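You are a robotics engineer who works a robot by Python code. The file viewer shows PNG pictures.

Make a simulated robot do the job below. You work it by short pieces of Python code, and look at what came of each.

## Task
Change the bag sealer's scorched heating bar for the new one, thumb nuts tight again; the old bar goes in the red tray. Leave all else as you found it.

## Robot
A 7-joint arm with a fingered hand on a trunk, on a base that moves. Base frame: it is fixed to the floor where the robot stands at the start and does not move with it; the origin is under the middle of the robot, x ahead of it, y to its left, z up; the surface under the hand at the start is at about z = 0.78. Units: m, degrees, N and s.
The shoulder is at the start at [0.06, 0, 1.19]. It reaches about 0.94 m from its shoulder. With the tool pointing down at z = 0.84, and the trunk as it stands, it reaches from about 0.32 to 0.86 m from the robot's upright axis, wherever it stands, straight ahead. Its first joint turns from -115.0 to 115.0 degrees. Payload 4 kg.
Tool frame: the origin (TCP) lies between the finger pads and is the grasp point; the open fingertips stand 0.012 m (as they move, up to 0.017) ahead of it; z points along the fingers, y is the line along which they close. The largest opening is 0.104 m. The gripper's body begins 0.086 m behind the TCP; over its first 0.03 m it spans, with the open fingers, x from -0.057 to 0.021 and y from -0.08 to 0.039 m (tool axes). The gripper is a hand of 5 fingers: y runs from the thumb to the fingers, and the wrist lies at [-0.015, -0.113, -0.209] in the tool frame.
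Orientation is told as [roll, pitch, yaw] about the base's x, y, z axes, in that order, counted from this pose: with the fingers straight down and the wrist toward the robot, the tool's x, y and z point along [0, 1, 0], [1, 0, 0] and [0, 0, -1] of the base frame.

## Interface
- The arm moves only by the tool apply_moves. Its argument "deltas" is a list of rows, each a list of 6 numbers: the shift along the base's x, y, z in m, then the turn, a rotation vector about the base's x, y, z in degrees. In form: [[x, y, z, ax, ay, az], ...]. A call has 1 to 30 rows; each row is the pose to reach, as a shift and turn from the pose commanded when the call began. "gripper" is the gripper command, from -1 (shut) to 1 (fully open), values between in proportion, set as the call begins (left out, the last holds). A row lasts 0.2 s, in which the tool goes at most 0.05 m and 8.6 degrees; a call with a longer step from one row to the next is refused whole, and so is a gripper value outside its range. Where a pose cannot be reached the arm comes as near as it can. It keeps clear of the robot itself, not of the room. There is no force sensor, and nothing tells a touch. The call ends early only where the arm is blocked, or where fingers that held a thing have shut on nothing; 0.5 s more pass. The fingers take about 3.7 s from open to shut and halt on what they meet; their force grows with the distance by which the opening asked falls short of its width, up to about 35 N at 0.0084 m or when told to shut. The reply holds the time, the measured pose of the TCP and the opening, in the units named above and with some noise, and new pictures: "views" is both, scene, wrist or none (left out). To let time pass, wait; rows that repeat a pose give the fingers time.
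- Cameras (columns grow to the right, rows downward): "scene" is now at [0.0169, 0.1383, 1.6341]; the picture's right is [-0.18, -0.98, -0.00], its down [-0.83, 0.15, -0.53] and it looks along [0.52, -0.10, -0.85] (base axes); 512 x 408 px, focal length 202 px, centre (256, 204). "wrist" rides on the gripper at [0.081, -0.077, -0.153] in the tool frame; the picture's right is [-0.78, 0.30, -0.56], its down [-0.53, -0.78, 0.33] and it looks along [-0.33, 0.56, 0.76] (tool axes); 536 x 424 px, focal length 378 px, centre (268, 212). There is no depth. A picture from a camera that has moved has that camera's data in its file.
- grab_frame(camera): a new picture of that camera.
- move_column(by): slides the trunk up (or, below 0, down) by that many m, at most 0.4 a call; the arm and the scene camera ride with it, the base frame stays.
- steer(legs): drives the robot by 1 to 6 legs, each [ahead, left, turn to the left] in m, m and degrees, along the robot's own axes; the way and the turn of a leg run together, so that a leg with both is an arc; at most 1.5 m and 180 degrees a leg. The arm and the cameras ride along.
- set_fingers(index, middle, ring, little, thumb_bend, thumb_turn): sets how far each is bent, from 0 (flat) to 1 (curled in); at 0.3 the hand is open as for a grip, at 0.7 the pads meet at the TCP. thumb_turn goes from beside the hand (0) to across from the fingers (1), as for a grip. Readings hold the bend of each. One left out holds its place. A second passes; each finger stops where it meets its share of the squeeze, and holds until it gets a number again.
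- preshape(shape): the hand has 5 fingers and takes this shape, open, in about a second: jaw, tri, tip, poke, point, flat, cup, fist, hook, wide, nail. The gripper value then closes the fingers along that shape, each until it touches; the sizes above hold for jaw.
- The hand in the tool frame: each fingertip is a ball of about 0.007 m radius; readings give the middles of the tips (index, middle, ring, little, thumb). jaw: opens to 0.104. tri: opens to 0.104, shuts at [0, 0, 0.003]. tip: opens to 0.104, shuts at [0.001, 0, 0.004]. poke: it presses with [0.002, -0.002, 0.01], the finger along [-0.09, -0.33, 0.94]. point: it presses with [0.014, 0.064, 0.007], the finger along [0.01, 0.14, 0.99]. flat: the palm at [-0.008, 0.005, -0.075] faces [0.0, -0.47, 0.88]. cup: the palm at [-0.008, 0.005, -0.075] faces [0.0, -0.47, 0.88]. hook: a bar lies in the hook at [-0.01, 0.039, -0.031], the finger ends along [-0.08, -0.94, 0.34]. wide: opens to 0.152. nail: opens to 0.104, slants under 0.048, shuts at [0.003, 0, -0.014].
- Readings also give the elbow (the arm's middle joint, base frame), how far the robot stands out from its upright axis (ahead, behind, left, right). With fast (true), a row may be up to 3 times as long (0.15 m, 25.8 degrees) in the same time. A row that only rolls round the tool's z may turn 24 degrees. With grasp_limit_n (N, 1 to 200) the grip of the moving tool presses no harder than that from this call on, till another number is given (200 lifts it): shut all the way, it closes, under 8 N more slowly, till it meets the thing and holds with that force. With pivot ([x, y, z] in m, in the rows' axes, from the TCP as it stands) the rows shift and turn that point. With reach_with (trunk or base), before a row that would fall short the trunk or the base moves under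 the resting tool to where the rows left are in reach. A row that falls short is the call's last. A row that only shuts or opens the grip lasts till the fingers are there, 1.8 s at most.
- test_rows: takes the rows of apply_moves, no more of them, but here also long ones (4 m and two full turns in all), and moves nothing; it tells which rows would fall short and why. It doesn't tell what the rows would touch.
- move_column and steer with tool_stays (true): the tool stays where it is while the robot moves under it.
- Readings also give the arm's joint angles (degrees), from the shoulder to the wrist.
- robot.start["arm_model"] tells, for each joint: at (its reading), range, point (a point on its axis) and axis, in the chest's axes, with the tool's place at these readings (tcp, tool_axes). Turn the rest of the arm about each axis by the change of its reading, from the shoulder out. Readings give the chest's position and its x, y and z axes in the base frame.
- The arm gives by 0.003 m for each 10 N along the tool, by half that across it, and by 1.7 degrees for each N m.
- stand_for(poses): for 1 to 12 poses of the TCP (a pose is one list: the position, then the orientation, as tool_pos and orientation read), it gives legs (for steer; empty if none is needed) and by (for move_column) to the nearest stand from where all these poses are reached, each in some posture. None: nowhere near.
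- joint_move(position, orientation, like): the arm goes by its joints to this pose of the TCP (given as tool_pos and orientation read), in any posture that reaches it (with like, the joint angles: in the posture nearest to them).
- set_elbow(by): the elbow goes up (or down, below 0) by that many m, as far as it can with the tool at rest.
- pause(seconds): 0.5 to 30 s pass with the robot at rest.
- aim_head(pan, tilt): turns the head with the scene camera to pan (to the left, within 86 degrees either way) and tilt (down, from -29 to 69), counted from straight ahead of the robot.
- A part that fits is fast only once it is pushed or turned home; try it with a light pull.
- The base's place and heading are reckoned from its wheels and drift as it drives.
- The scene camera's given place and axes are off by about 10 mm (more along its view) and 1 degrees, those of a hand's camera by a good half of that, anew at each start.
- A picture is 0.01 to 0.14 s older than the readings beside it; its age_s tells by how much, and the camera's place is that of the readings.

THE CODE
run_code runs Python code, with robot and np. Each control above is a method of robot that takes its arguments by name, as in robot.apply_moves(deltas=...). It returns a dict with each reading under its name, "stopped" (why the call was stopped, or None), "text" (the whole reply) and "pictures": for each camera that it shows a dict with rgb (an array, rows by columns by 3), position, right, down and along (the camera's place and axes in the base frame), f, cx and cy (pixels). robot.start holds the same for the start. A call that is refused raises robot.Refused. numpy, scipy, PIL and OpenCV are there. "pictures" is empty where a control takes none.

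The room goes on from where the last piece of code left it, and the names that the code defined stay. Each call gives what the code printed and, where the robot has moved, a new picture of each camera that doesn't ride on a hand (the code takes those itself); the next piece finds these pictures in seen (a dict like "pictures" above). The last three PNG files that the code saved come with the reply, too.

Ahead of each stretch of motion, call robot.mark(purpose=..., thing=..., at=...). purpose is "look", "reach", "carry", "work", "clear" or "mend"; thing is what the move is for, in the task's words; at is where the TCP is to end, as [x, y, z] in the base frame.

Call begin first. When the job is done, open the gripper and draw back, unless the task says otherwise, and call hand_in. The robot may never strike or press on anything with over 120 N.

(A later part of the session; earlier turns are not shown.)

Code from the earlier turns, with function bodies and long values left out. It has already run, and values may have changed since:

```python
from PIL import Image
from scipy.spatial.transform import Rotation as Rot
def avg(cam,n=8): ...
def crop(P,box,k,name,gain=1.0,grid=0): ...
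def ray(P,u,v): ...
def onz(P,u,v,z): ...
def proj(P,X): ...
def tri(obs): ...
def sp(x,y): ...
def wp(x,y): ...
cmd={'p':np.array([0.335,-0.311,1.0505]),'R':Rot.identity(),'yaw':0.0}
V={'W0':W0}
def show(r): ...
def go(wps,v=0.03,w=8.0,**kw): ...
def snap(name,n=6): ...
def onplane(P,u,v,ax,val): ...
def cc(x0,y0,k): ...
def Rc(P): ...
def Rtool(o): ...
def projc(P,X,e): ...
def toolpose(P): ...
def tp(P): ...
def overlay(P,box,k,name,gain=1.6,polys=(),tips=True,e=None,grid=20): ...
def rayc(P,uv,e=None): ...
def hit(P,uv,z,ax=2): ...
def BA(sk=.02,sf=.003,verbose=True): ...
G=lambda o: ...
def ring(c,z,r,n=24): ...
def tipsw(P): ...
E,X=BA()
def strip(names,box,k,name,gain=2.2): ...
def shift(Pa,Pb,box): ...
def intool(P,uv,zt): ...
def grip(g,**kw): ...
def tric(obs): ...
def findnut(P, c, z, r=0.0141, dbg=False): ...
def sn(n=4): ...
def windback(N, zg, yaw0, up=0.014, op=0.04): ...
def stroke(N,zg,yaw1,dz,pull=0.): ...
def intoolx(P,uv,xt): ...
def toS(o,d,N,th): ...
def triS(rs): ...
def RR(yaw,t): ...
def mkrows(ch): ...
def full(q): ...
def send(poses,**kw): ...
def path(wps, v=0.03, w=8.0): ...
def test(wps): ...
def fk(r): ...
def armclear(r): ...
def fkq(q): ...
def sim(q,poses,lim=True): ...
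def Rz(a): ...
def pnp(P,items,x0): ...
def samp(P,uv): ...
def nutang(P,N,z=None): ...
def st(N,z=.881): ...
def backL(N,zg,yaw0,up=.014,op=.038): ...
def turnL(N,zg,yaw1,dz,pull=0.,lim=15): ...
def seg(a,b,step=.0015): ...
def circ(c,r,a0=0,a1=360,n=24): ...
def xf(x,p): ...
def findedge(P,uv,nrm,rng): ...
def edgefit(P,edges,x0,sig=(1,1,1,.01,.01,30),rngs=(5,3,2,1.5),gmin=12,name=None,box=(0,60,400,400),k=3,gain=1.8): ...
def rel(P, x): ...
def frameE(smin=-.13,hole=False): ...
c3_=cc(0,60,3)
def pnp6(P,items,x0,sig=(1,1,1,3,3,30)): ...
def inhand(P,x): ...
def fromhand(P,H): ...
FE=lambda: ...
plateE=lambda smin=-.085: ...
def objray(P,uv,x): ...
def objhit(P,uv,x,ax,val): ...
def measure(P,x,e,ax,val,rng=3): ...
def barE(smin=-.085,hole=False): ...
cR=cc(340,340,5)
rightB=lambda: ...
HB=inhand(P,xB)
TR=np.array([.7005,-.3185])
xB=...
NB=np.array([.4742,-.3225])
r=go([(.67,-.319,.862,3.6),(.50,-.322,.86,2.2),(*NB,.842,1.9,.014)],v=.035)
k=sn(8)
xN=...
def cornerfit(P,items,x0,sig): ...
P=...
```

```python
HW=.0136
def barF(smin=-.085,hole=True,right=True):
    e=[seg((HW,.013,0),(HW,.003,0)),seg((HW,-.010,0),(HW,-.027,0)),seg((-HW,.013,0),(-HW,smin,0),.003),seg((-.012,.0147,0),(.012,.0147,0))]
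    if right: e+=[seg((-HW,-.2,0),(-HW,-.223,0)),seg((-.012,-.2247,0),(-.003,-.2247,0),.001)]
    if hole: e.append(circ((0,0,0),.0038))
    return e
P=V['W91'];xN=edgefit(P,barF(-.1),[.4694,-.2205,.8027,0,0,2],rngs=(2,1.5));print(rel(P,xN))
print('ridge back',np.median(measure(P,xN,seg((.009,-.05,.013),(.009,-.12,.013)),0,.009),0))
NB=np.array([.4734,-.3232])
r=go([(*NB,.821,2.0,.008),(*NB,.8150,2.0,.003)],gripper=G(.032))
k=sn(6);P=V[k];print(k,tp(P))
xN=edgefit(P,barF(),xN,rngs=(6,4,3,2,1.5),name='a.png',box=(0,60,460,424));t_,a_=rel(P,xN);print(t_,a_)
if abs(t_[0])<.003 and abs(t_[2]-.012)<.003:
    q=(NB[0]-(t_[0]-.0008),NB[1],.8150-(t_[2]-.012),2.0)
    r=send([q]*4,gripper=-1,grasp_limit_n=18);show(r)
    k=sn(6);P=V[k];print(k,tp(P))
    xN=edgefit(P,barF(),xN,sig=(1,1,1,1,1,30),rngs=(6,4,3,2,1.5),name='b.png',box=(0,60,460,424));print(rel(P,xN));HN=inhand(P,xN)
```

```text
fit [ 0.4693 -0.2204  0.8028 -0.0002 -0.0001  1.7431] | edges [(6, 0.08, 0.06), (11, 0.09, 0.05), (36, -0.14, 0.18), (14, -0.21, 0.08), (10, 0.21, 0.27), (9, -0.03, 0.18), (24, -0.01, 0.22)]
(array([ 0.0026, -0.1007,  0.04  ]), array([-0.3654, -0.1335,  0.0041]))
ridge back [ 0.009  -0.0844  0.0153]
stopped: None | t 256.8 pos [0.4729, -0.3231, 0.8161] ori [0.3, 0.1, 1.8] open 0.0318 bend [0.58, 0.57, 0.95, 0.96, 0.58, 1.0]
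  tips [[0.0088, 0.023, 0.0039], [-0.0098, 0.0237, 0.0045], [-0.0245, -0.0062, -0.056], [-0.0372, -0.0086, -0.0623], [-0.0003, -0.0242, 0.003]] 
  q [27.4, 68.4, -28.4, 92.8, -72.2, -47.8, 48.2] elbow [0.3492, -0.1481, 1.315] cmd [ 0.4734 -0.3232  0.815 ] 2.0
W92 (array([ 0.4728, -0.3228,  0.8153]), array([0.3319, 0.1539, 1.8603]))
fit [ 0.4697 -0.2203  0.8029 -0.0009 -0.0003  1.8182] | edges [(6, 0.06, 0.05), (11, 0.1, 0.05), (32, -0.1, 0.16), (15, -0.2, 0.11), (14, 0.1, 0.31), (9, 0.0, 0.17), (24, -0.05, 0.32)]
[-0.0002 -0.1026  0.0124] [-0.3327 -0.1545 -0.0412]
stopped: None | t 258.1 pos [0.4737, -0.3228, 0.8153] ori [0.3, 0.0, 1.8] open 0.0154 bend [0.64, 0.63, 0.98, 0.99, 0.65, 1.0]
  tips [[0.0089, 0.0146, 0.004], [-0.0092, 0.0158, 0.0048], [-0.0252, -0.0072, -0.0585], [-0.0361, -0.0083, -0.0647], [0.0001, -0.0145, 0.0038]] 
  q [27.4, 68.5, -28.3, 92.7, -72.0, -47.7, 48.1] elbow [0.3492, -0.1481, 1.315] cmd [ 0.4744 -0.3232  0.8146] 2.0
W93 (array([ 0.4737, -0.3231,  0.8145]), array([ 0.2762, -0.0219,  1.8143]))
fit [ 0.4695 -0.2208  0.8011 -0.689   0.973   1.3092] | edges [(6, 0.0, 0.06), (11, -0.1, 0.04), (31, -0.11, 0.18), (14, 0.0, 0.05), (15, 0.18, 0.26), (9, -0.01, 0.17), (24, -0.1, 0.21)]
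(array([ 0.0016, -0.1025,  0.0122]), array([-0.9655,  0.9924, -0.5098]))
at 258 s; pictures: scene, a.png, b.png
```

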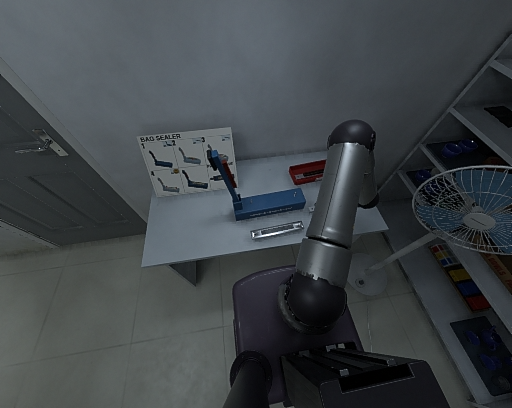

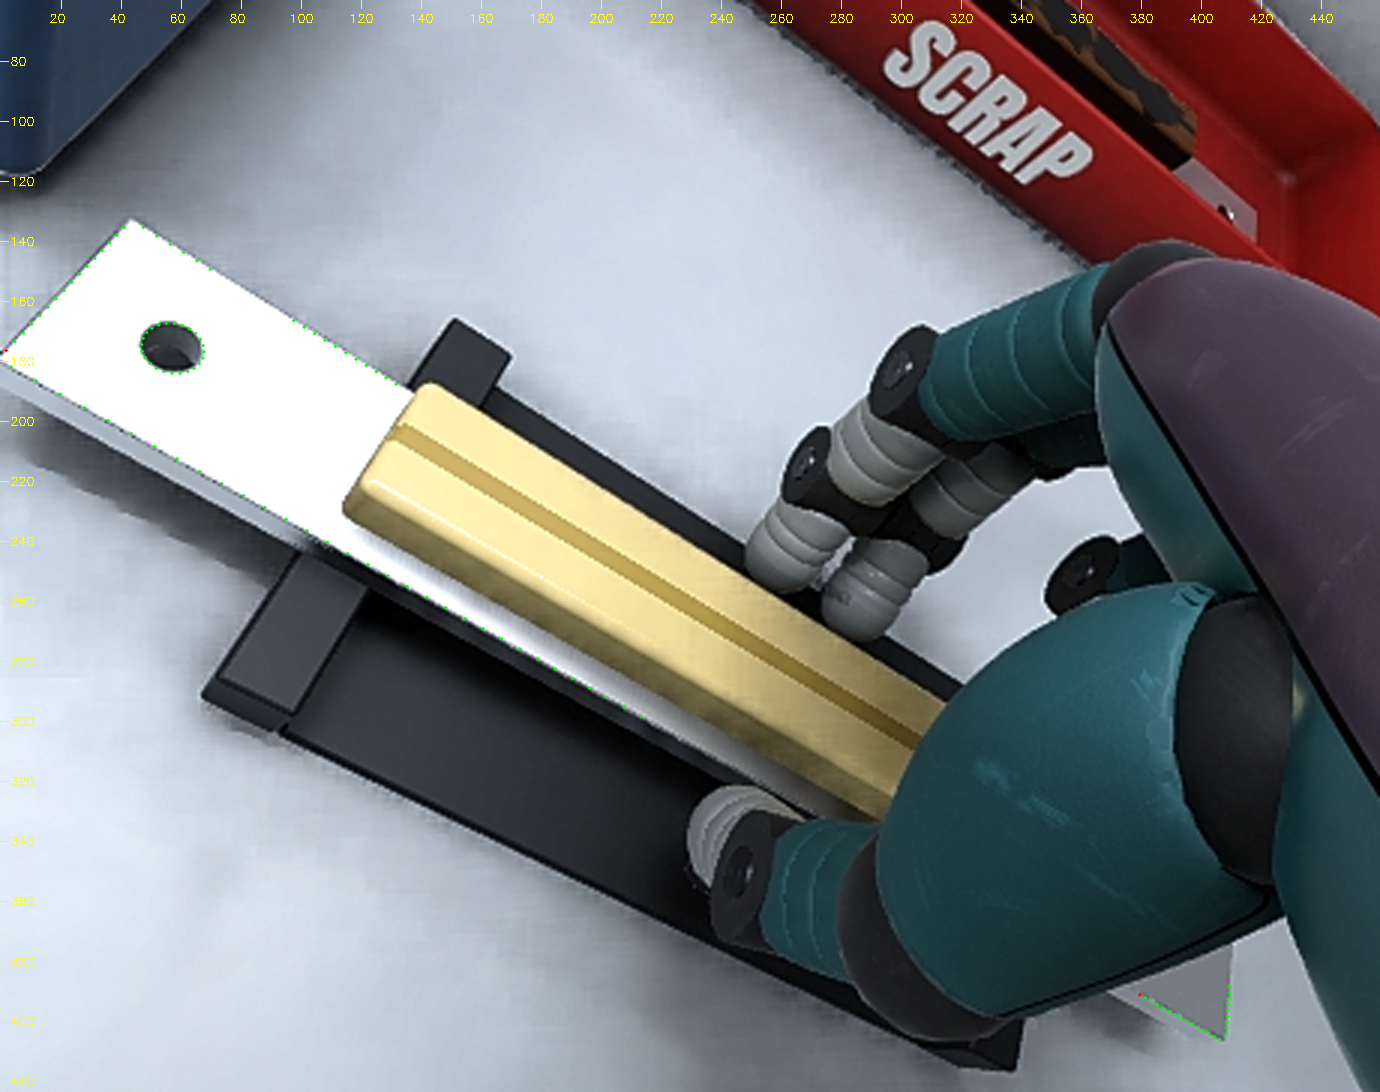

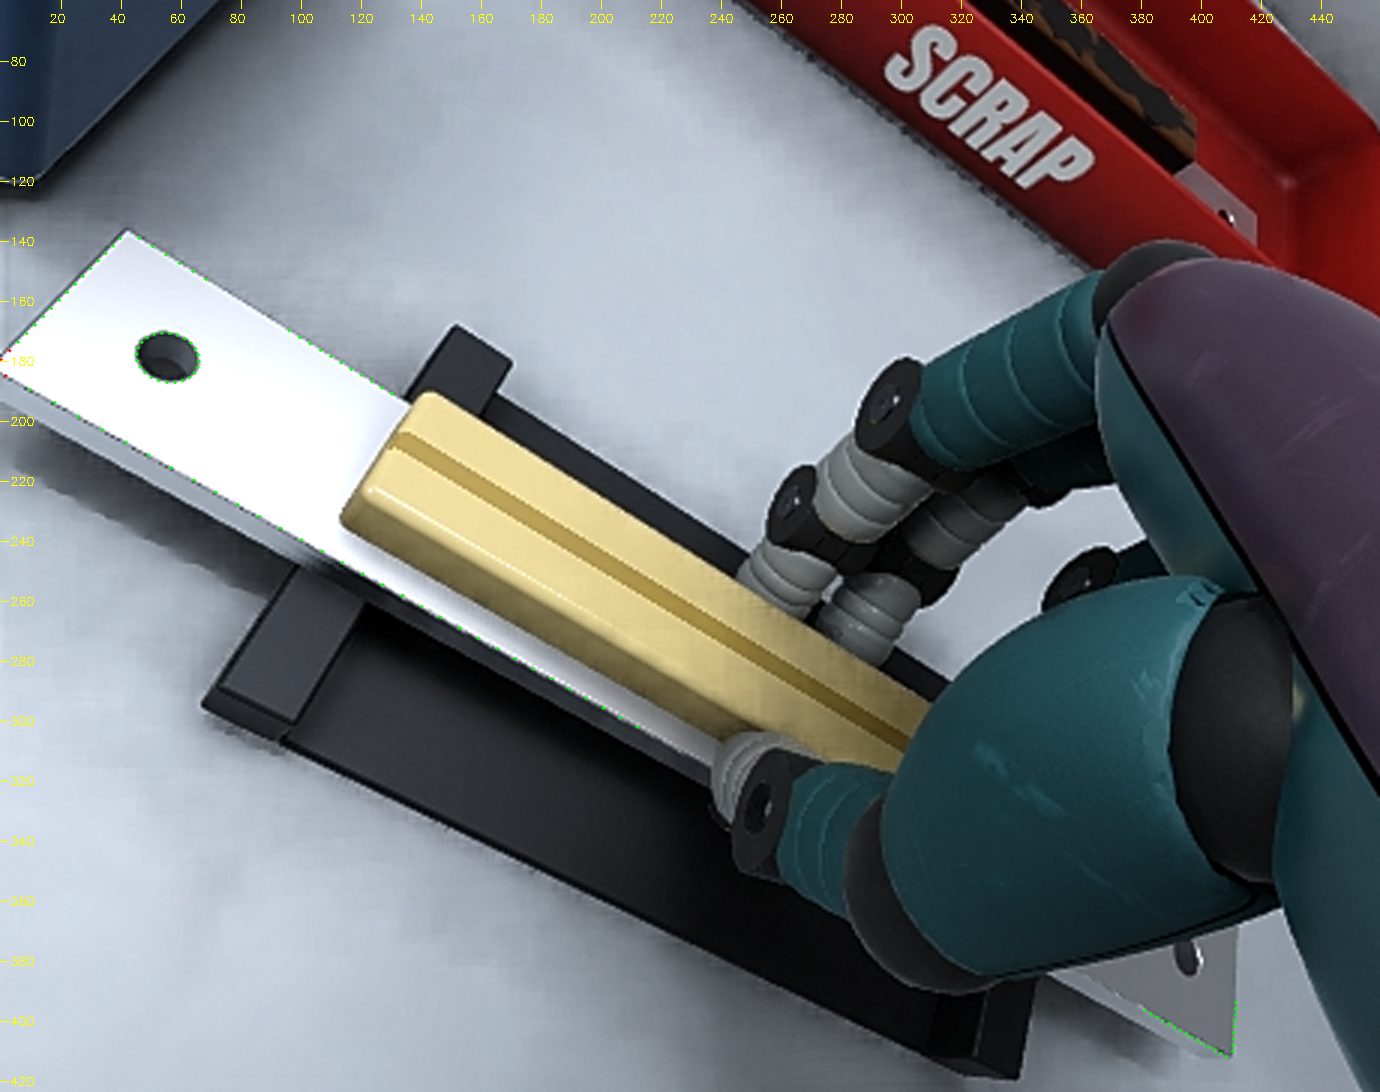

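```python
a=np.hstack([crop(V[n],(30,130,80,190),10,None,1.5) for n in ['W85','W86']]);b=np.hstack([crop(V[n],(385,360,435,395),10,None,2.2) for n in ['W85','W86']])
Image.fromarray(np.vstack([a,b])).save('a.png')
crop(V['W86'],(0,0,536,424),2,'b.png',1.8,20);
```

```text
at 258 s; pictures: a.png, b.png
```

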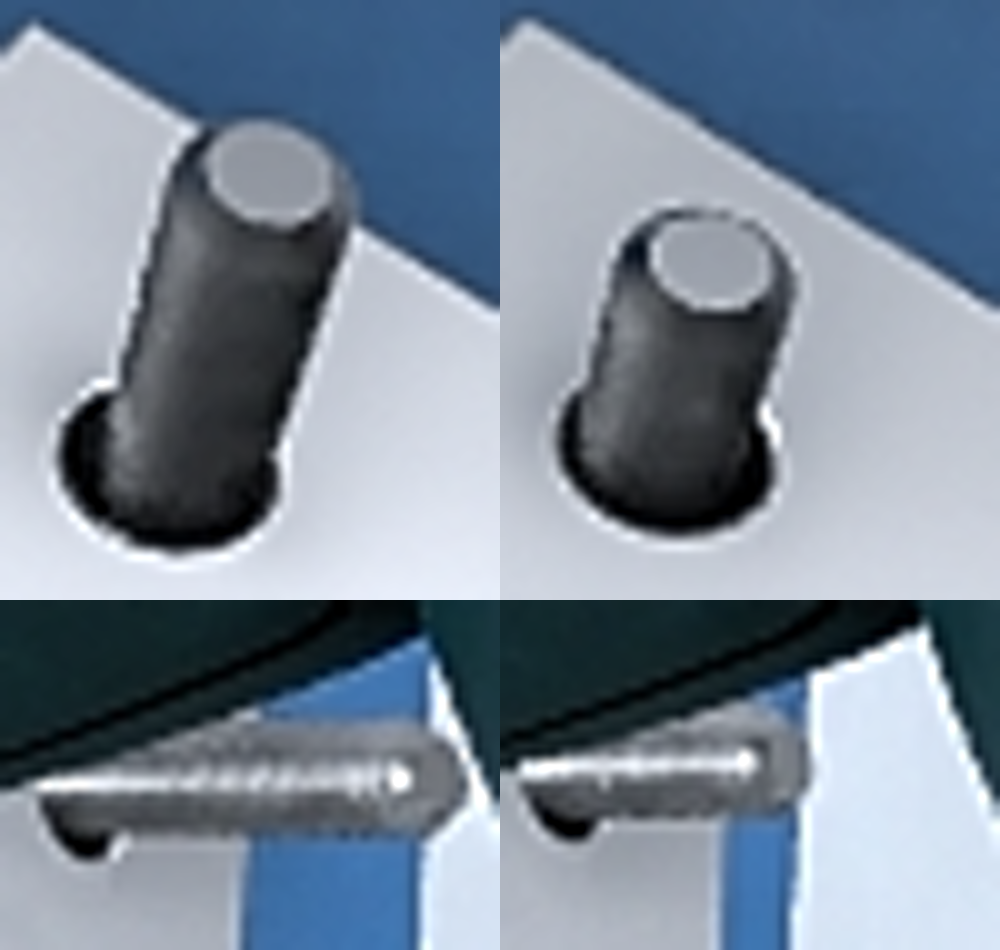

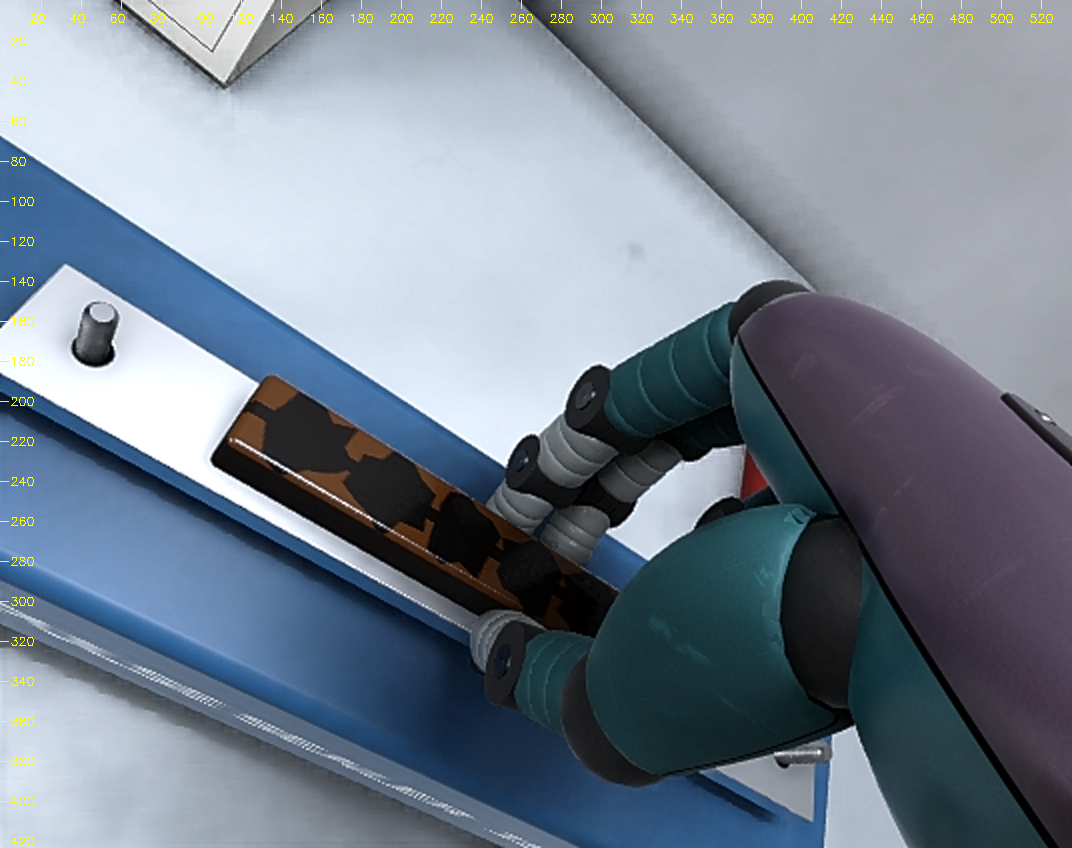

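```python
cl=cc(30,130,10);cr_=cc(385,360,10)
XS={}
for kk,l,r_ in [('W85',cl(270,174),cr_(440,179)),('W86',cl(212,264),cr_(282,164))]:
    P=V[kk];x,res=cornerfit(P,[((0,0,0),l),((0,-.21,0),r_)],[.516,.068,.88,0,0,3],(1,1,1,.01,.01,5));XS[kk]=x;print(kk,x,res,rel(P,x))
    for nm,e,ax,z in [('back L',seg((.04,.03,-.031),(.04,0,-.031)),0,-.031),('back M',seg((.04,-.06,-.031),(.04,-.09,-.031)),0,-.031),('front L',seg((-.042,-.02,-.097),(-.042,-.04,-.097)),0,-.097),('front R',seg((-.042,-.14,-.097),(-.042,-.17,-.097)),0,-.097),('endR',seg((-.006,-.249,-.031),(.006,-.249,-.031)),1,-.031)]:
        q=measure(P,x,e,2,z,rng=7);print('   ',nm,np.round(np.median(q[:,ax]),5),np.round(np.std(q[:,ax]),5),end='')
    print()
P=V['W93'];xr=edgefit(P,barF(),[.4697,-.2203,.8029,0,0,1.8],rngs=(5,3,2,1.5));print(rel(P,xr))
def calib(P,x,edges,rng=2):
    out=[]
    for p,t in edges:
        uv=projc(P,xf(x,p),E);d=projc(P,xf(x,p+t*1e-4),E)-uv;d/=np.linalg.norm(d,axis=1)[:,None];nrm=np.stack([-d[:,1],d[:,0]],1)
        m,g,ok=findedge(P,uv,nrm,rng);ok&=g>10
        q=np.array([objhit(P,u,x,2,pp[2]) for u,pp in zip(m,p)]);n3=np.stack([-t[:,1],t[:,0],0*t[:,0]],1);off=((q-p)*n3).sum(1)
        i=np.arange(len(p))
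        if np.allclose(t[0],t[-1]): o=np.polyval(np.polyfit(i[ok],off[ok],1),i) if ok.sum()>14 else np.full(len(p),np.median(off[ok]))
        else:
            A=np.c_[np.ones(len(p)),n3[:,:2]];o=A@np.linalg.lstsq(A[ok],off[ok],rcond=None)[0]
        print(int(ok.sum()),np.round(o[[0,-1]]*1e3,2),end='; ');out.append((p+n3*o[:,None],t))
    print();return out
stripe=[seg((.0017,-.034,.0148),(.0017,-.115,.0148),.003),seg((-.0013,-.034,.0148),(-.0013,-.115,.0148),.003),seg((-.006,-.0302,.0135),(.007,-.0302,.0135),.001)]
BM=calib(P,xr,barF()+stripe)
x=edgefit(P,BM,xr+[.0005,0,0,.3,.5,.2],sig=(1,1,1,2,2,30),rngs=(2.5,2,1.5),name='a.png',box=(0,60,460,424));print(rel(P,x));HN=inhand(P,x)
print(projc(P,xf(x,np.array([0,-.21,0])),E),c3_(1190,957))
```

```text
W85 [0.516  0.0675 0.8814 0.     0.     2.9768] [-0.  0.  0. -0.] (array([ 0.0029, -0.1047, -0.0139]), array([ 0.1268,  0.1357, -0.0608]))
    back L 0.03964 3e-05    back M 0.03974 3e-05    front L -0.04 0.00016    front R -0.0401 0.00133    endR -0.25054 9e-05
W86 [0.5164 0.0676 0.8808 0.     0.     2.9068] [-0.  0.  0. -0.] (array([ 0.0024, -0.1059, -0.0045]), array([ 0.0104,  0.0132, -0.1004]))
    back L 0.03994 3e-05    back M 0.04 3e-05    front L -0.04026 0.00015    front R -0.04 0.00193    endR -0.25077 0.00012
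fit [ 0.4686 -0.2213  0.8033 -0.0053  0.0015  1.6441] | edges [(6, -0.76, 0.07), (11, -0.81, 0.05), (31, 0.19, 0.26), (14, -0.29, 0.18), (15, 0.0, 0.25), (9, -0.29, 0.18), (24, 0.21, 0.39)]
(array([ 0.0021, -0.1019,  0.0113]), array([-0.2816,  0.0226, -0.1703]))
6 [-0.36 -0.36]; 11 [-0.4 -0.4]; 32 [ 0.3  -0.04]; 16 [ 0.11 -0.23]; 15 [ 0.1  -0.12]; 9 [-0.26 -0.26]; 24 [0.05 0.1 ]; 27 [0.17 0.14]; 27 [0.11 0.12]; 3 [0.6 0.6]; 
fit [ 0.4689 -0.2211  0.8027 -0.2012 -0.037   1.5624] | edges [(6, 0.1, 0.06), (11, 0.1, 0.04), (31, -0.09, 0.07), (14, -0.01, 0.11), (15, 0.0, 0.23), (9, -0.01, 0.16), (24, 0.0, 0.23), (27, -0.0, 0.05), (27, -0.0, 0.04), (13, 0.22, 0.22)]
(array([ 0.002 , -0.1021,  0.0115]), array([-0.4775, -0.0163, -0.2518]))
[395.3626 378.4683] (396.1666666666667, 378.5)
at 258 s; pictures: a.png
```

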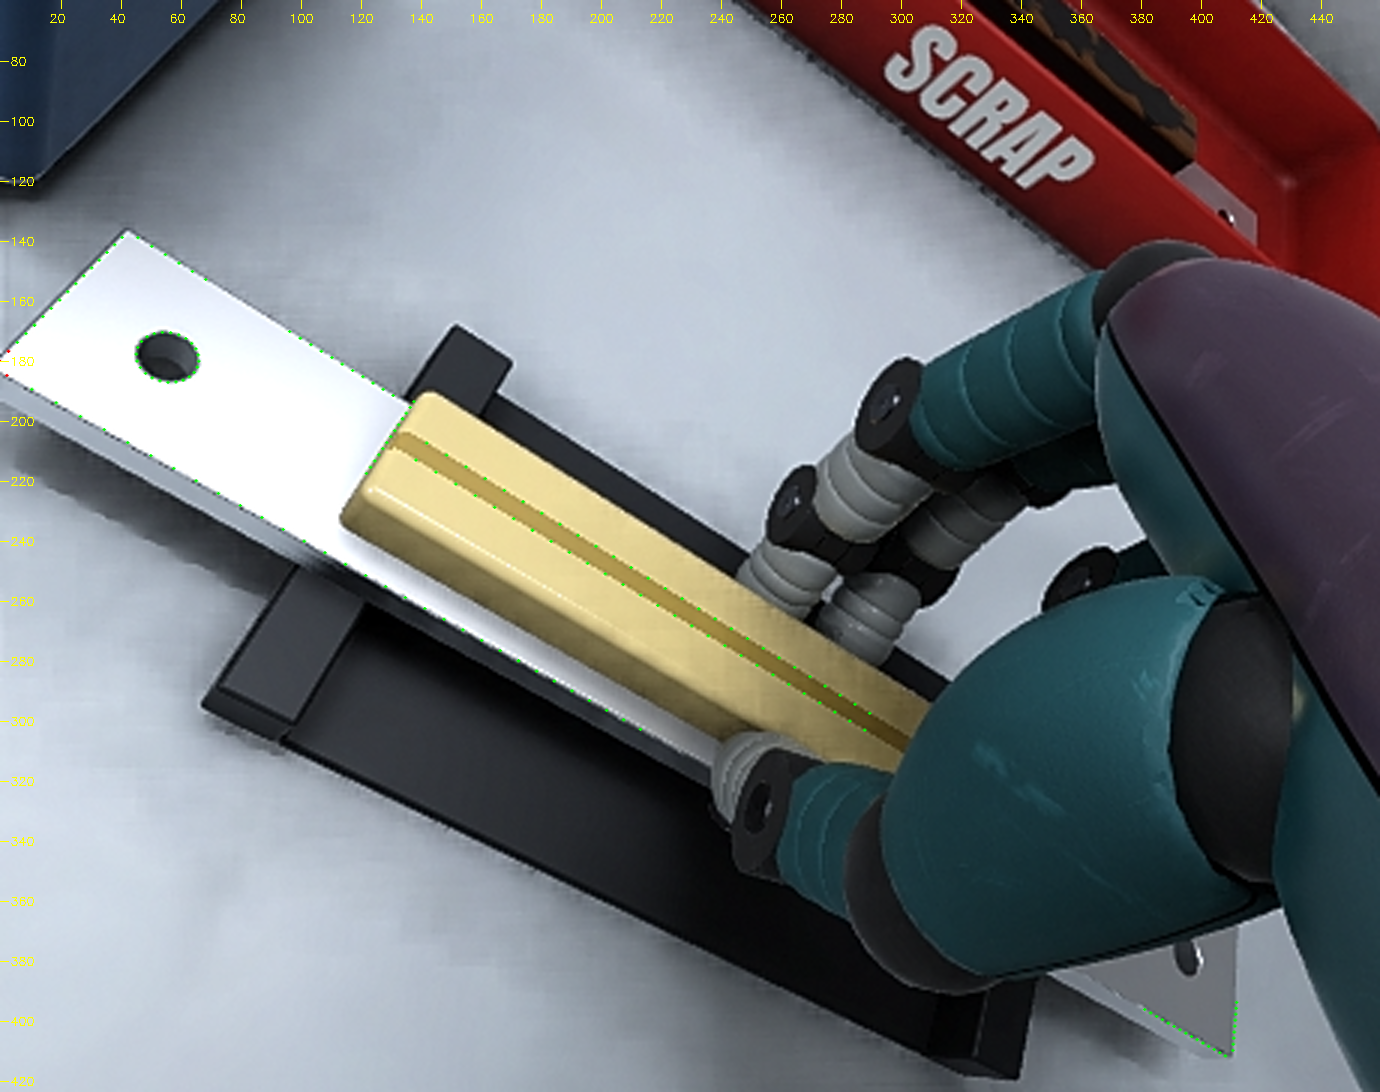

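```python
robot.mark(purpose='carry',thing='new heating bar',at=[.523,-.035,0.869])
p_=cmd['p'].copy()
wp_=[(p_[0],p_[1],.83,2.0,.006),(p_[0],p_[1]-.002,.895,2.0,.022),(.482,-.29,.918,2.2,.025),(.519,-.06,.918,3.0,.035),(.5232,-.035,.9085,3.1,.01)]
assert test(wp_)
r=go(wp_)
SM=[seg((.0399,.03,-.031),(.0399,-.075,-.031),.003),seg((-.0402,-.01,-.097),(-.0402,-.12,-.097),.003),seg((-.02,-.2507,-.031),(-.004,-.2507,-.031),.001)]
k=sn(8);P=V[k];print(k,tp(P))
xN=edgefit(P,BM,fromhand(P,HN),sig=(1,1,1,2,2,30),rngs=(4,3,2,1.5),name='a.png',box=(0,60,460,424));print(rel(P,xN))
xS=edgefit(P,SM,XS['W86'],rngs=(5,3,2,1.5),name='b.png',box=(0,60,460,424));print(rel(P,xS))
```

```text
every row is in reach
stopped: None | t 263.1 pos [0.5218, -0.0322, 0.9082] ori [0.0, 0.0, 3.1] open 0.0145 bend [0.64, 0.64, 1.0, 1.0, 0.65, 1.0]
  tips [[0.0089, 0.0146, 0.004], [-0.0078, 0.015, 0.004], [-0.0247, -0.0037, -0.0663], [-0.0373, -0.0054, -0.07], [0.0001, -0.0145, 0.0038]] 
  q [-13.0, 46.0, -25.5, 118.1, -45.1, -27.9, 46.3] elbow [0.3032, 0.0578, 1.4299] cmd [ 0.5232 -0.035   0.9085] 3.1
W94 (array([ 0.5218, -0.0334,  0.9062]), array([0.0624, 0.1202, 3.0114]))
fit [ 0.5147  0.0689  0.8948  0.1102 -1.5857  2.9866] | edges [(6, 0.3, 0.12), (11, 0.09, 0.07), (31, -0.09, 0.08), (14, -0.01, 0.24), (14, 0.07, 0.25), (9, -0.01, 0.45), (24, 0.1, 0.28), (27, 0.0, 0.14), (27, 0.0, 0.17), (13, 0.33, 0.36)]
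(array([ 0.002 , -0.1025,  0.0115]), array([ 0.0478, -1.706 , -0.0229]))
fit [ 0.5156  0.0698  0.8814 -0.0011 -0.      3.0697] | edges [(35, -0.19, 0.47), (33, -0.06, 0.47), (11, -0.0, 0.14)]
(array([ 0.0007, -0.1034,  0.0248]), array([-0.0636, -0.1202,  0.0585]))
at 263 s; pictures: scene, a.png, b.png
```

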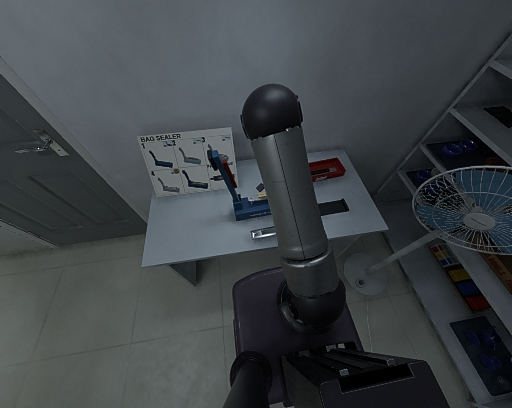

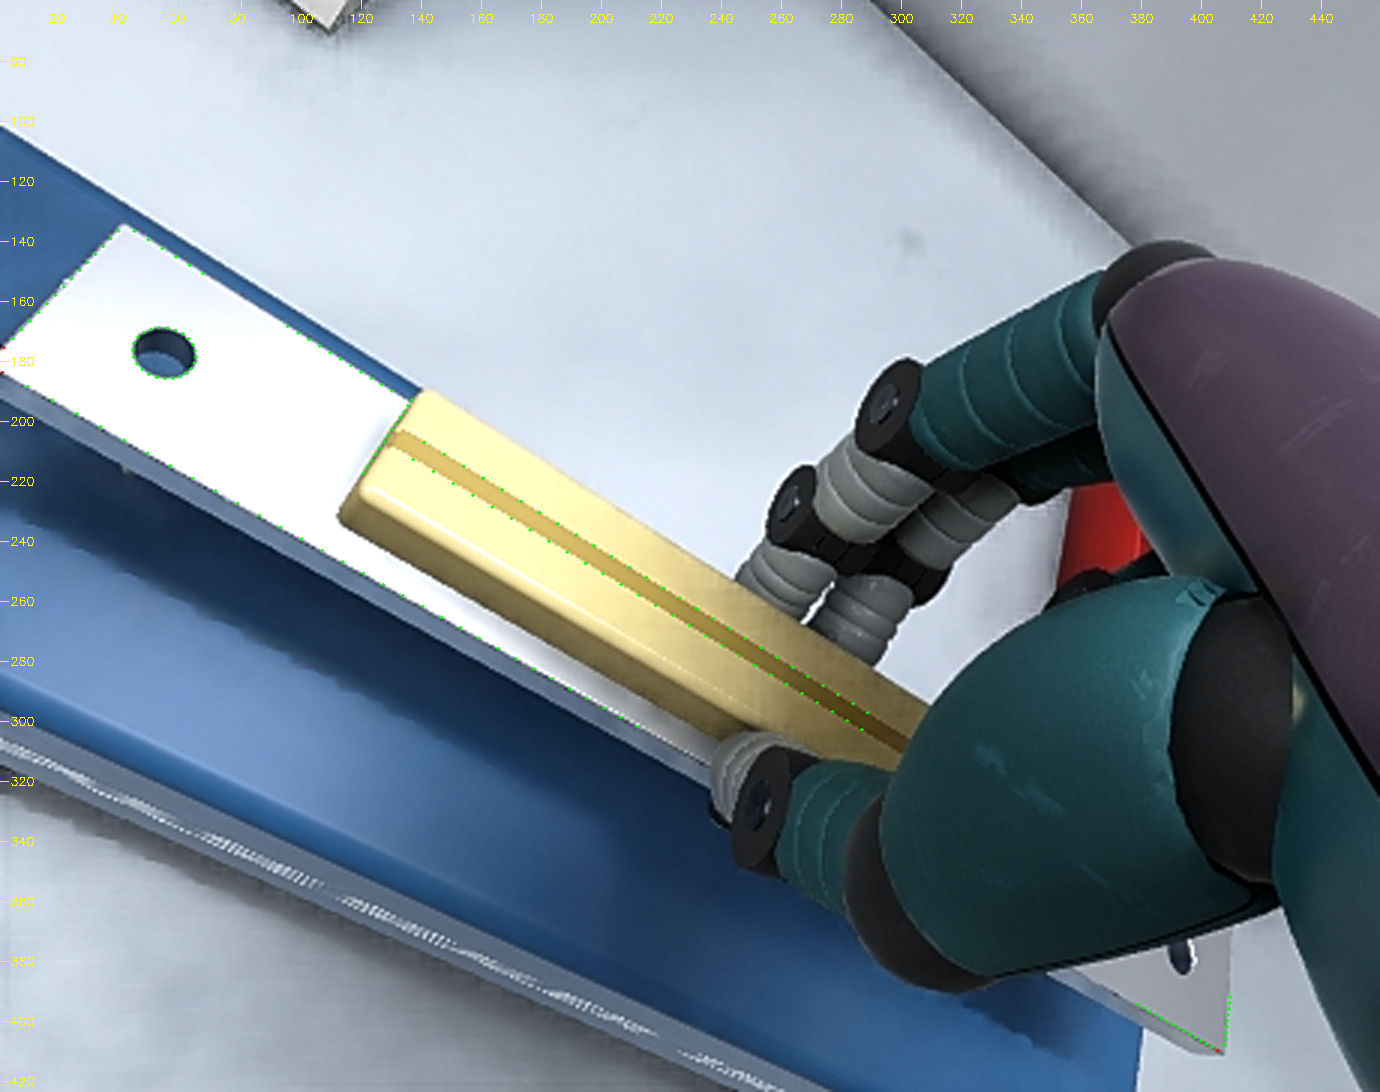

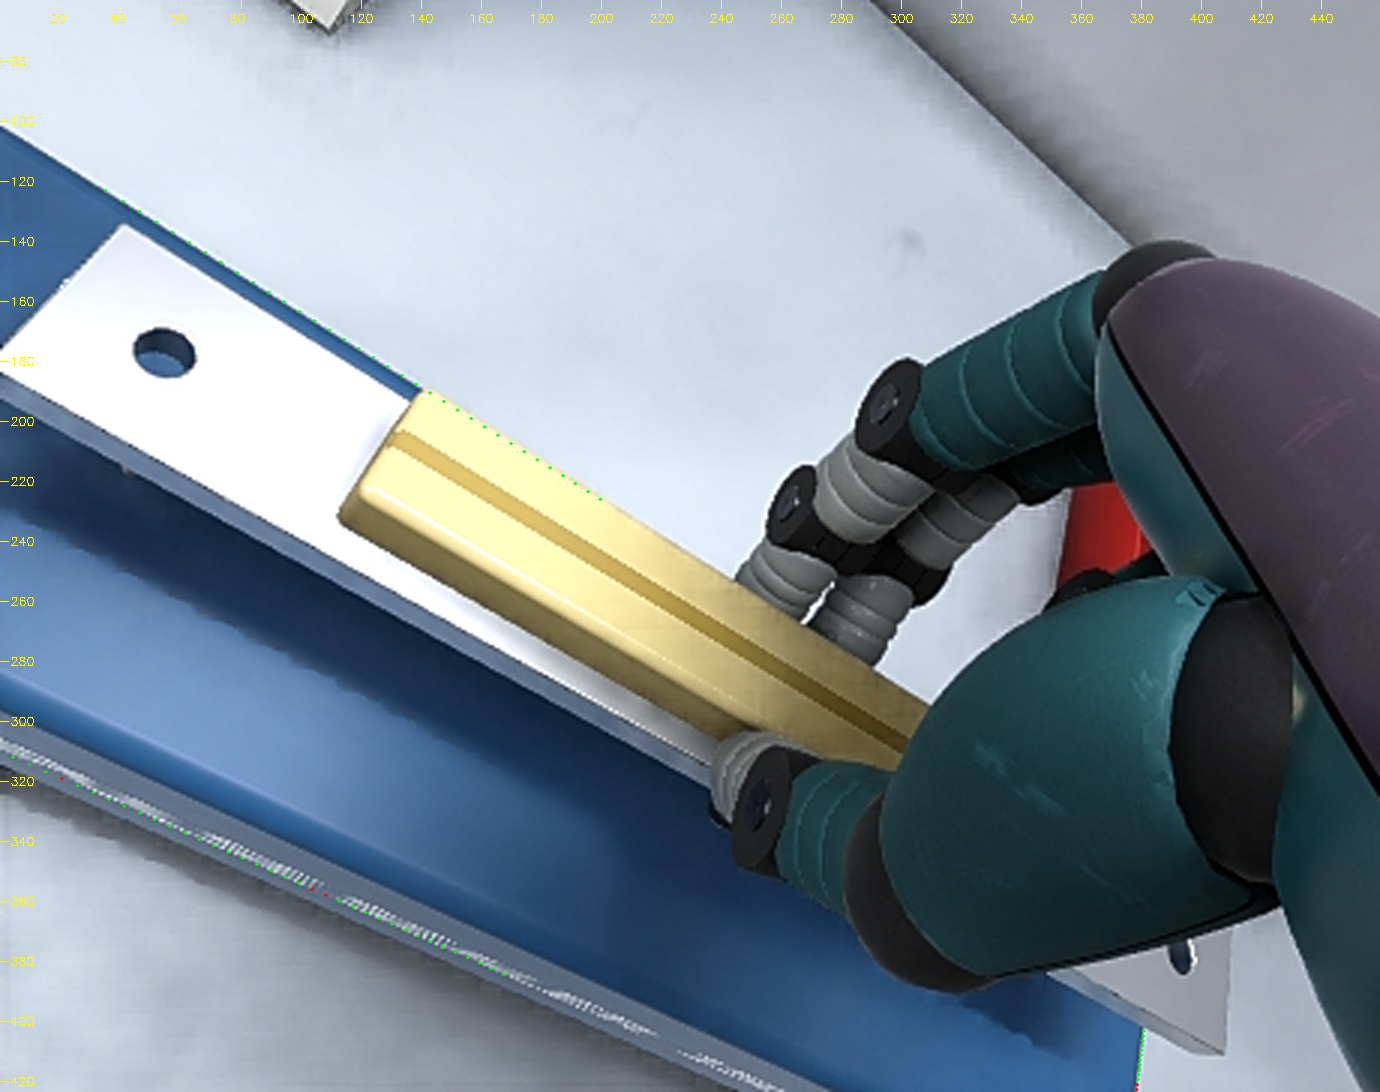

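```python
SM=[seg((.0399,.048,-.031),(.0399,-.033,-.031),.002),seg((-.0402,-.01,-.097),(-.0402,-.16,-.097),.003),seg((-.018,-.2507,-.031),(-.006,-.2507,-.031),.001)]
def gap(xO,xS,th):
    RS=Rot.from_euler('xyz',xS[3:6],degrees=True).as_matrix()
    g=(xf(xO,np.array([[0,0,-th],[0,-.21,-th]]))-xS[:3])@RS-[[0,0,0],[0,-.21,0]];print('hole bottoms less stud tops (mm)',np.round(g*1e3,2).tolist());return g
xS=edgefit(P,SM,xS,rngs=(2,1.5,1.2),gmin=6);g=gap(xN,xS,.006)
d=g.mean(0);dy=np.degrees((g[0,0]-g[1,0])/.21)
r=go([(cmd['p'][0]-d[0],cmd['p'][1]-d[1]+.0005,cmd['p'][2]-.0055,cmd['yaw']+dy,.003)])
k=sn(8);P=V[k];print(k,tp(P));HN=inhand(V['W94'],xN)
xN=edgefit(P,BM,fromhand(P,HN),sig=(1,1,1,2,2,30),rngs=(2,1.5))
xS=edgefit(P,SM,xS,rngs=(5,3,2,1.5,1.2),gmin=6,name='b.png',box=(0,60,460,424));g=gap(xN,xS,.006)
overlay(P,(10,140,100,230),10,'a.png',1.6,[xf(xS,circ((0,0,0),.002)[0]),xf(xS,circ((0,0,-.031),.003)[0])],tips=False);
```

```text
fit [ 0.516   0.0687  0.8804 -0.0011 -0.      2.8748] | edges [(40, 0.0, 0.15), (45, -0.08, 0.38), (7, -0.08, 0.14)]
hole bottoms less stud tops (mm) [[-1.04, 0.24, 8.38], [-0.61, 0.24, 7.98]]
stopped: None | t 263.9 pos [0.5242, -0.0336, 0.9017] ori [0.1, 0.0, 3.1] open 0.0142 bend [0.64, 0.65, 1.0, 1.0, 0.65, 1.0]
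  tips [[0.0089, 0.0146, 0.004], [-0.0086, 0.0143, 0.0042], [-0.0247, -0.0037, -0.0663], [-0.0373, -0.0054, -0.07], [0.001, -0.0151, 0.003]] 
  q [-13.1, 47.1, -25.5, 117.7, -44.3, -28.4, 45.9] elbow [0.3109, 0.0589, 1.4286] cmd [ 0.524  -0.0347  0.903 ] 3.0
W95 (array([ 0.5234, -0.0326,  0.9017]), array([0.2044, 0.0546, 3.1778]))
fit [0.5165 0.0698 0.8904 0.1145 1.4006 2.2014] | edges [(8, -0.01, 0.7), (14, -0.06, 0.6), (9, 0.12, 0.24), (3, 0.07, 0.75), (15, -0.15, 0.83), (10, 0.29, 0.77), (12, -0.19, 0.63)]
fit [ 0.5159  0.0707  0.8815 -0.001  -0.      3.0581] | edges [(24, -0.01, 0.49), (45, -0.11, 0.36), (4, -0.06, 0.56)]
hole bottoms less stud tops (mm) [[0.4, -0.92, 2.89], [-2.75, -0.9, 2.47]]
at 264 s; pictures: scene, b.png, a.png
```

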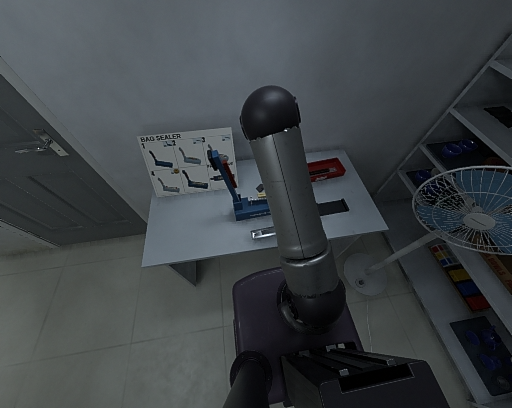

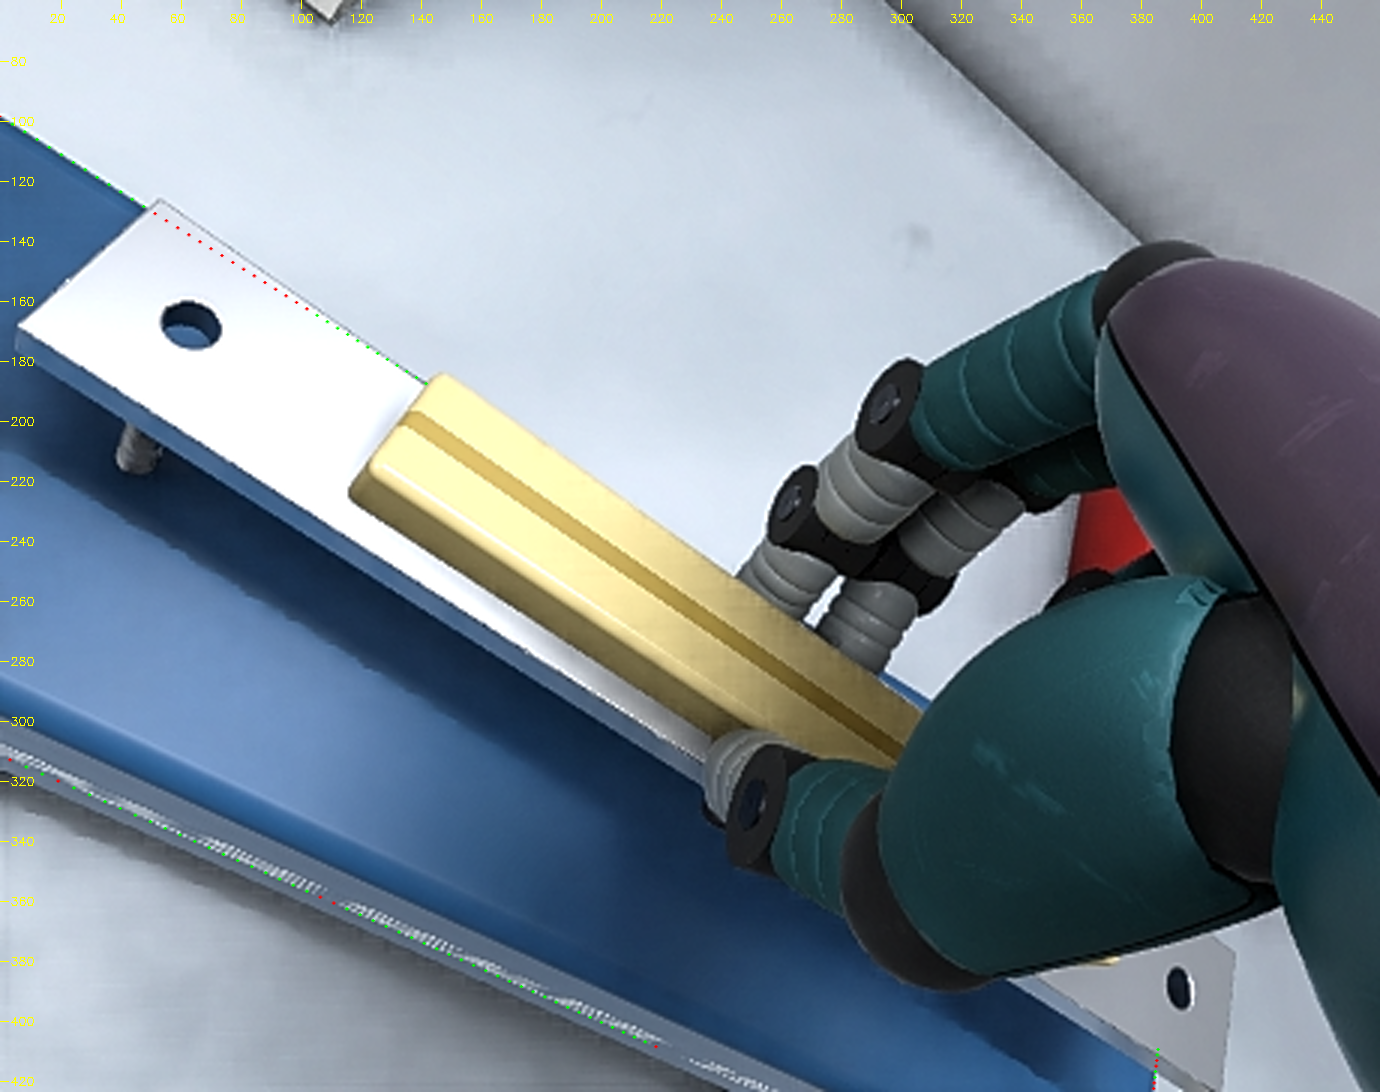

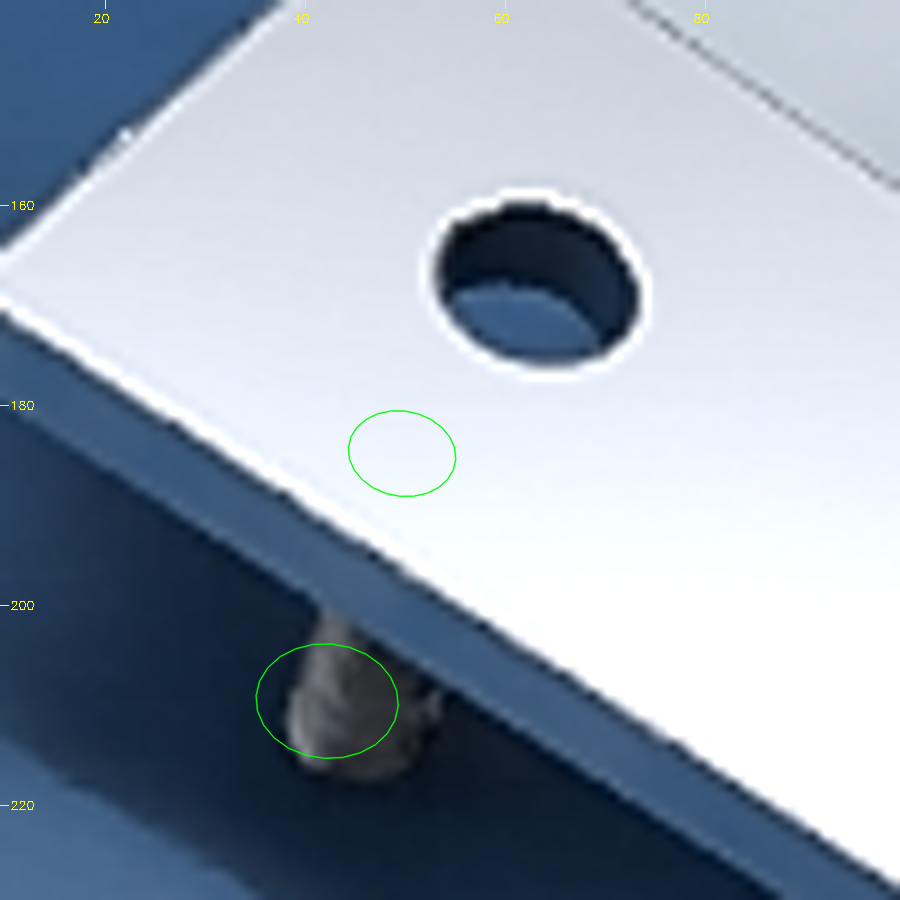

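```python
x0=pnp6(P,[((0,0,0),c3_(191,325)),((HW,.0147,0),c3_(160,200)),((-HW,.0147,0),c3_(18,326)),((0,-.21,0),c3_(1182,988)),((HW,-.2247,0),c3_(1237,953))],xN,sig=(1,1,1,3,3,10));print(x0)
xN=edgefit(P,BM,x0,sig=(1,1,1,2,2,30),rngs=(1.5,1.5),name='a.png',box=(0,60,460,424));print(rel(P,xN))
SM2=[seg((.0399,.05,-.031),(.0399,.025,-.031),.001),SM[1]]
xS=edgefit(P,SM2+[circ((0,0,-.031),.003,90,270,10)],xS+[0,-.002,0,0,0,0],sig=(1,1,1,.01,.01,.1),rngs=(2,1.5,1.2),gmin=6);g=gap(xN,xS,.006)
k2=sn(8);print(np.abs(V[k2]['rgb']-P['rgb']).mean(),shift(P,V[k2],(40,150,90,185)))
```

```text
[ 0.5218  0.0698  0.8902 -0.1054  1.2619 -0.3048]
fit [ 0.5216  0.0697  0.8905  0.0356 -1.7293 -0.2728] | edges [(6, 0.96, 0.72), (11, -0.36, 0.04), (32, 0.07, 0.1), (16, 0.11, 0.19), (12, 0.17, 0.23), (8, -0.09, 0.25), (24, 0.17, 0.22), (27, -0.0, 0.1), (27, -0.04, 0.12), (13, 0.12, 0.61)]
(array([ 0.0026, -0.1023,  0.0113]), array([-0.1653, -1.7961, -3.4443]))
fit [ 0.5159  0.069   0.8815 -0.0008 -0.001   3.0628] | edges [(22, 0.04, 0.05), (43, 0.02, 0.35), (10, -0.29, 0.16)]
hole bottoms less stud tops (mm) [[5.92, 0.38, 2.94], [-6.3, 0.74, 2.81]]
2.5621646704566787 (1.0, array([ 0.0008, -0.0053]))
at 264 s; pictures: a.png
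```

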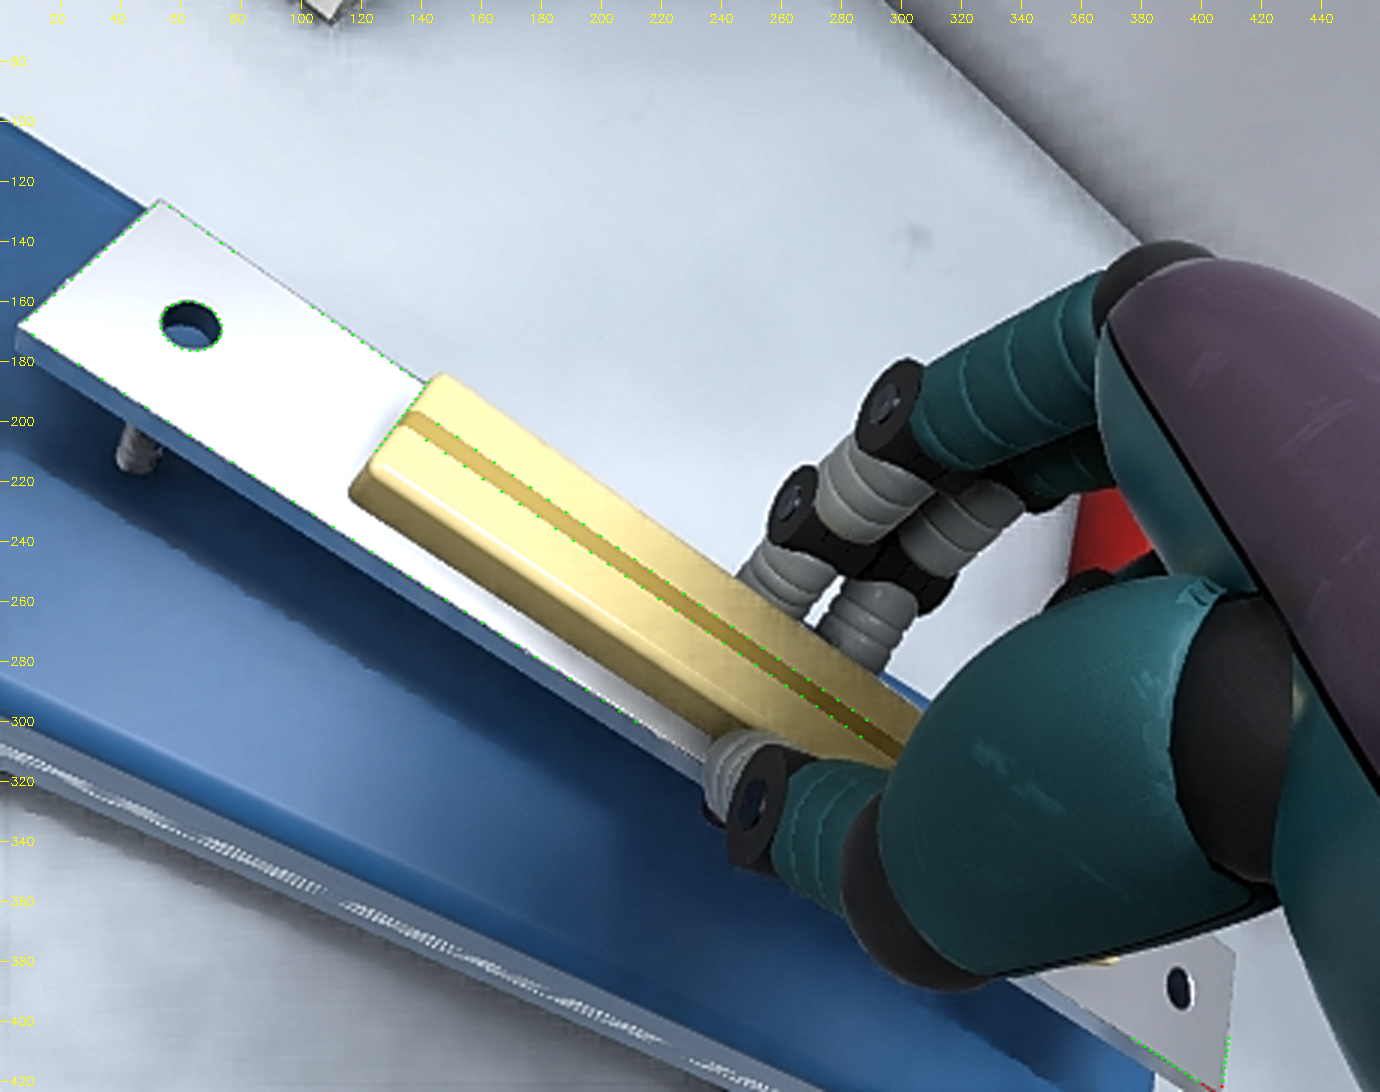

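```python
HN=inhand(P,xN)
r=go([(cmd['p'][0]+.0002,cmd['p'][1]-.0003,cmd['p'][2]-.001,cmd['yaw']+3.33)],w=1.7)
def look(model,H,xS,th,name=True,rngs=(3,2,1.5)):
    k=sn(8);P=V[k];print(k,tp(P),P['read']['bend'])
    xO=edgefit(P,model,fromhand(P,H),sig=(1,1,1,2,2,30),rngs=rngs,name='b.png',box=(0,60,460,424))
    xS=edgefit(P,SM,xS,rngs=(4,3,2,1.5,1.2),gmin=6,name='c.png',box=(0,60,460,424),k=2);g=gap(xO,xS,th)
    overlay(P,(10,140,100,230),8,'a.png',1.6,[xf(xS,circ((0,0,0),.002)[0]),xf(xS,circ((0,0,-.031),.003)[0])],tips=False)
    return P,xO,xS,g
SM[0]=seg((.0399,.048,-.031),(.0399,.0,-.031),.0015)
P,xN,xS,g=look(BM,HN,xS,.006)
```

```text
stopped: None | t 264.8 pos [0.524, -0.034, 0.902] ori [-0.1, 0.1, 6.2] open 0.0141 bend [0.64, 0.65, 1.0, 1.0, 0.65, 1.0]
  tips [[0.0089, 0.0146, 0.004], [-0.0098, 0.0142, 0.0035], [-0.0247, -0.0037, -0.0663], [-0.0373, -0.0054, -0.07], [0.001, -0.0151, 0.003]] 
  q [-11.5, 47.2, -24.7, 117.2, -47.9, -29.6, 45.4] elbow [0.3133, 0.0507, 1.4269] cmd [ 0.5242 -0.035   0.902 ] 6.3
W97 (array([ 0.5238, -0.0329,  0.9003]), array([0.0373, 0.0533, 6.323 ])) [0.64, 0.65, 1.0, 1.0, 0.65, 1.0]
fit [0.5157 0.0689 0.8892 0.2797 6.138  2.3307] | edges [(4, -1.9, 0.16), (15, -0.16, 0.41), (6, -0.1, 0.28), (5, 0.04, 1.03), (21, 0.3, 0.53), (22, -0.08, 0.61), (13, 0.08, 0.58)]
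fit [ 0.5162  0.0943  0.8794 -0.0009 -0.001   2.9855] | edges [(21, 0.0, 0.05), (38, -0.01, 0.3), (2, 0.0, 0.65)]
hole bottoms less stud tops (mm) [[-2.44, -25.26, 3.85], [-4.95, -25.24, 2.83]]
at 265 s; pictures: scene, b.png, c.png, a.png
```

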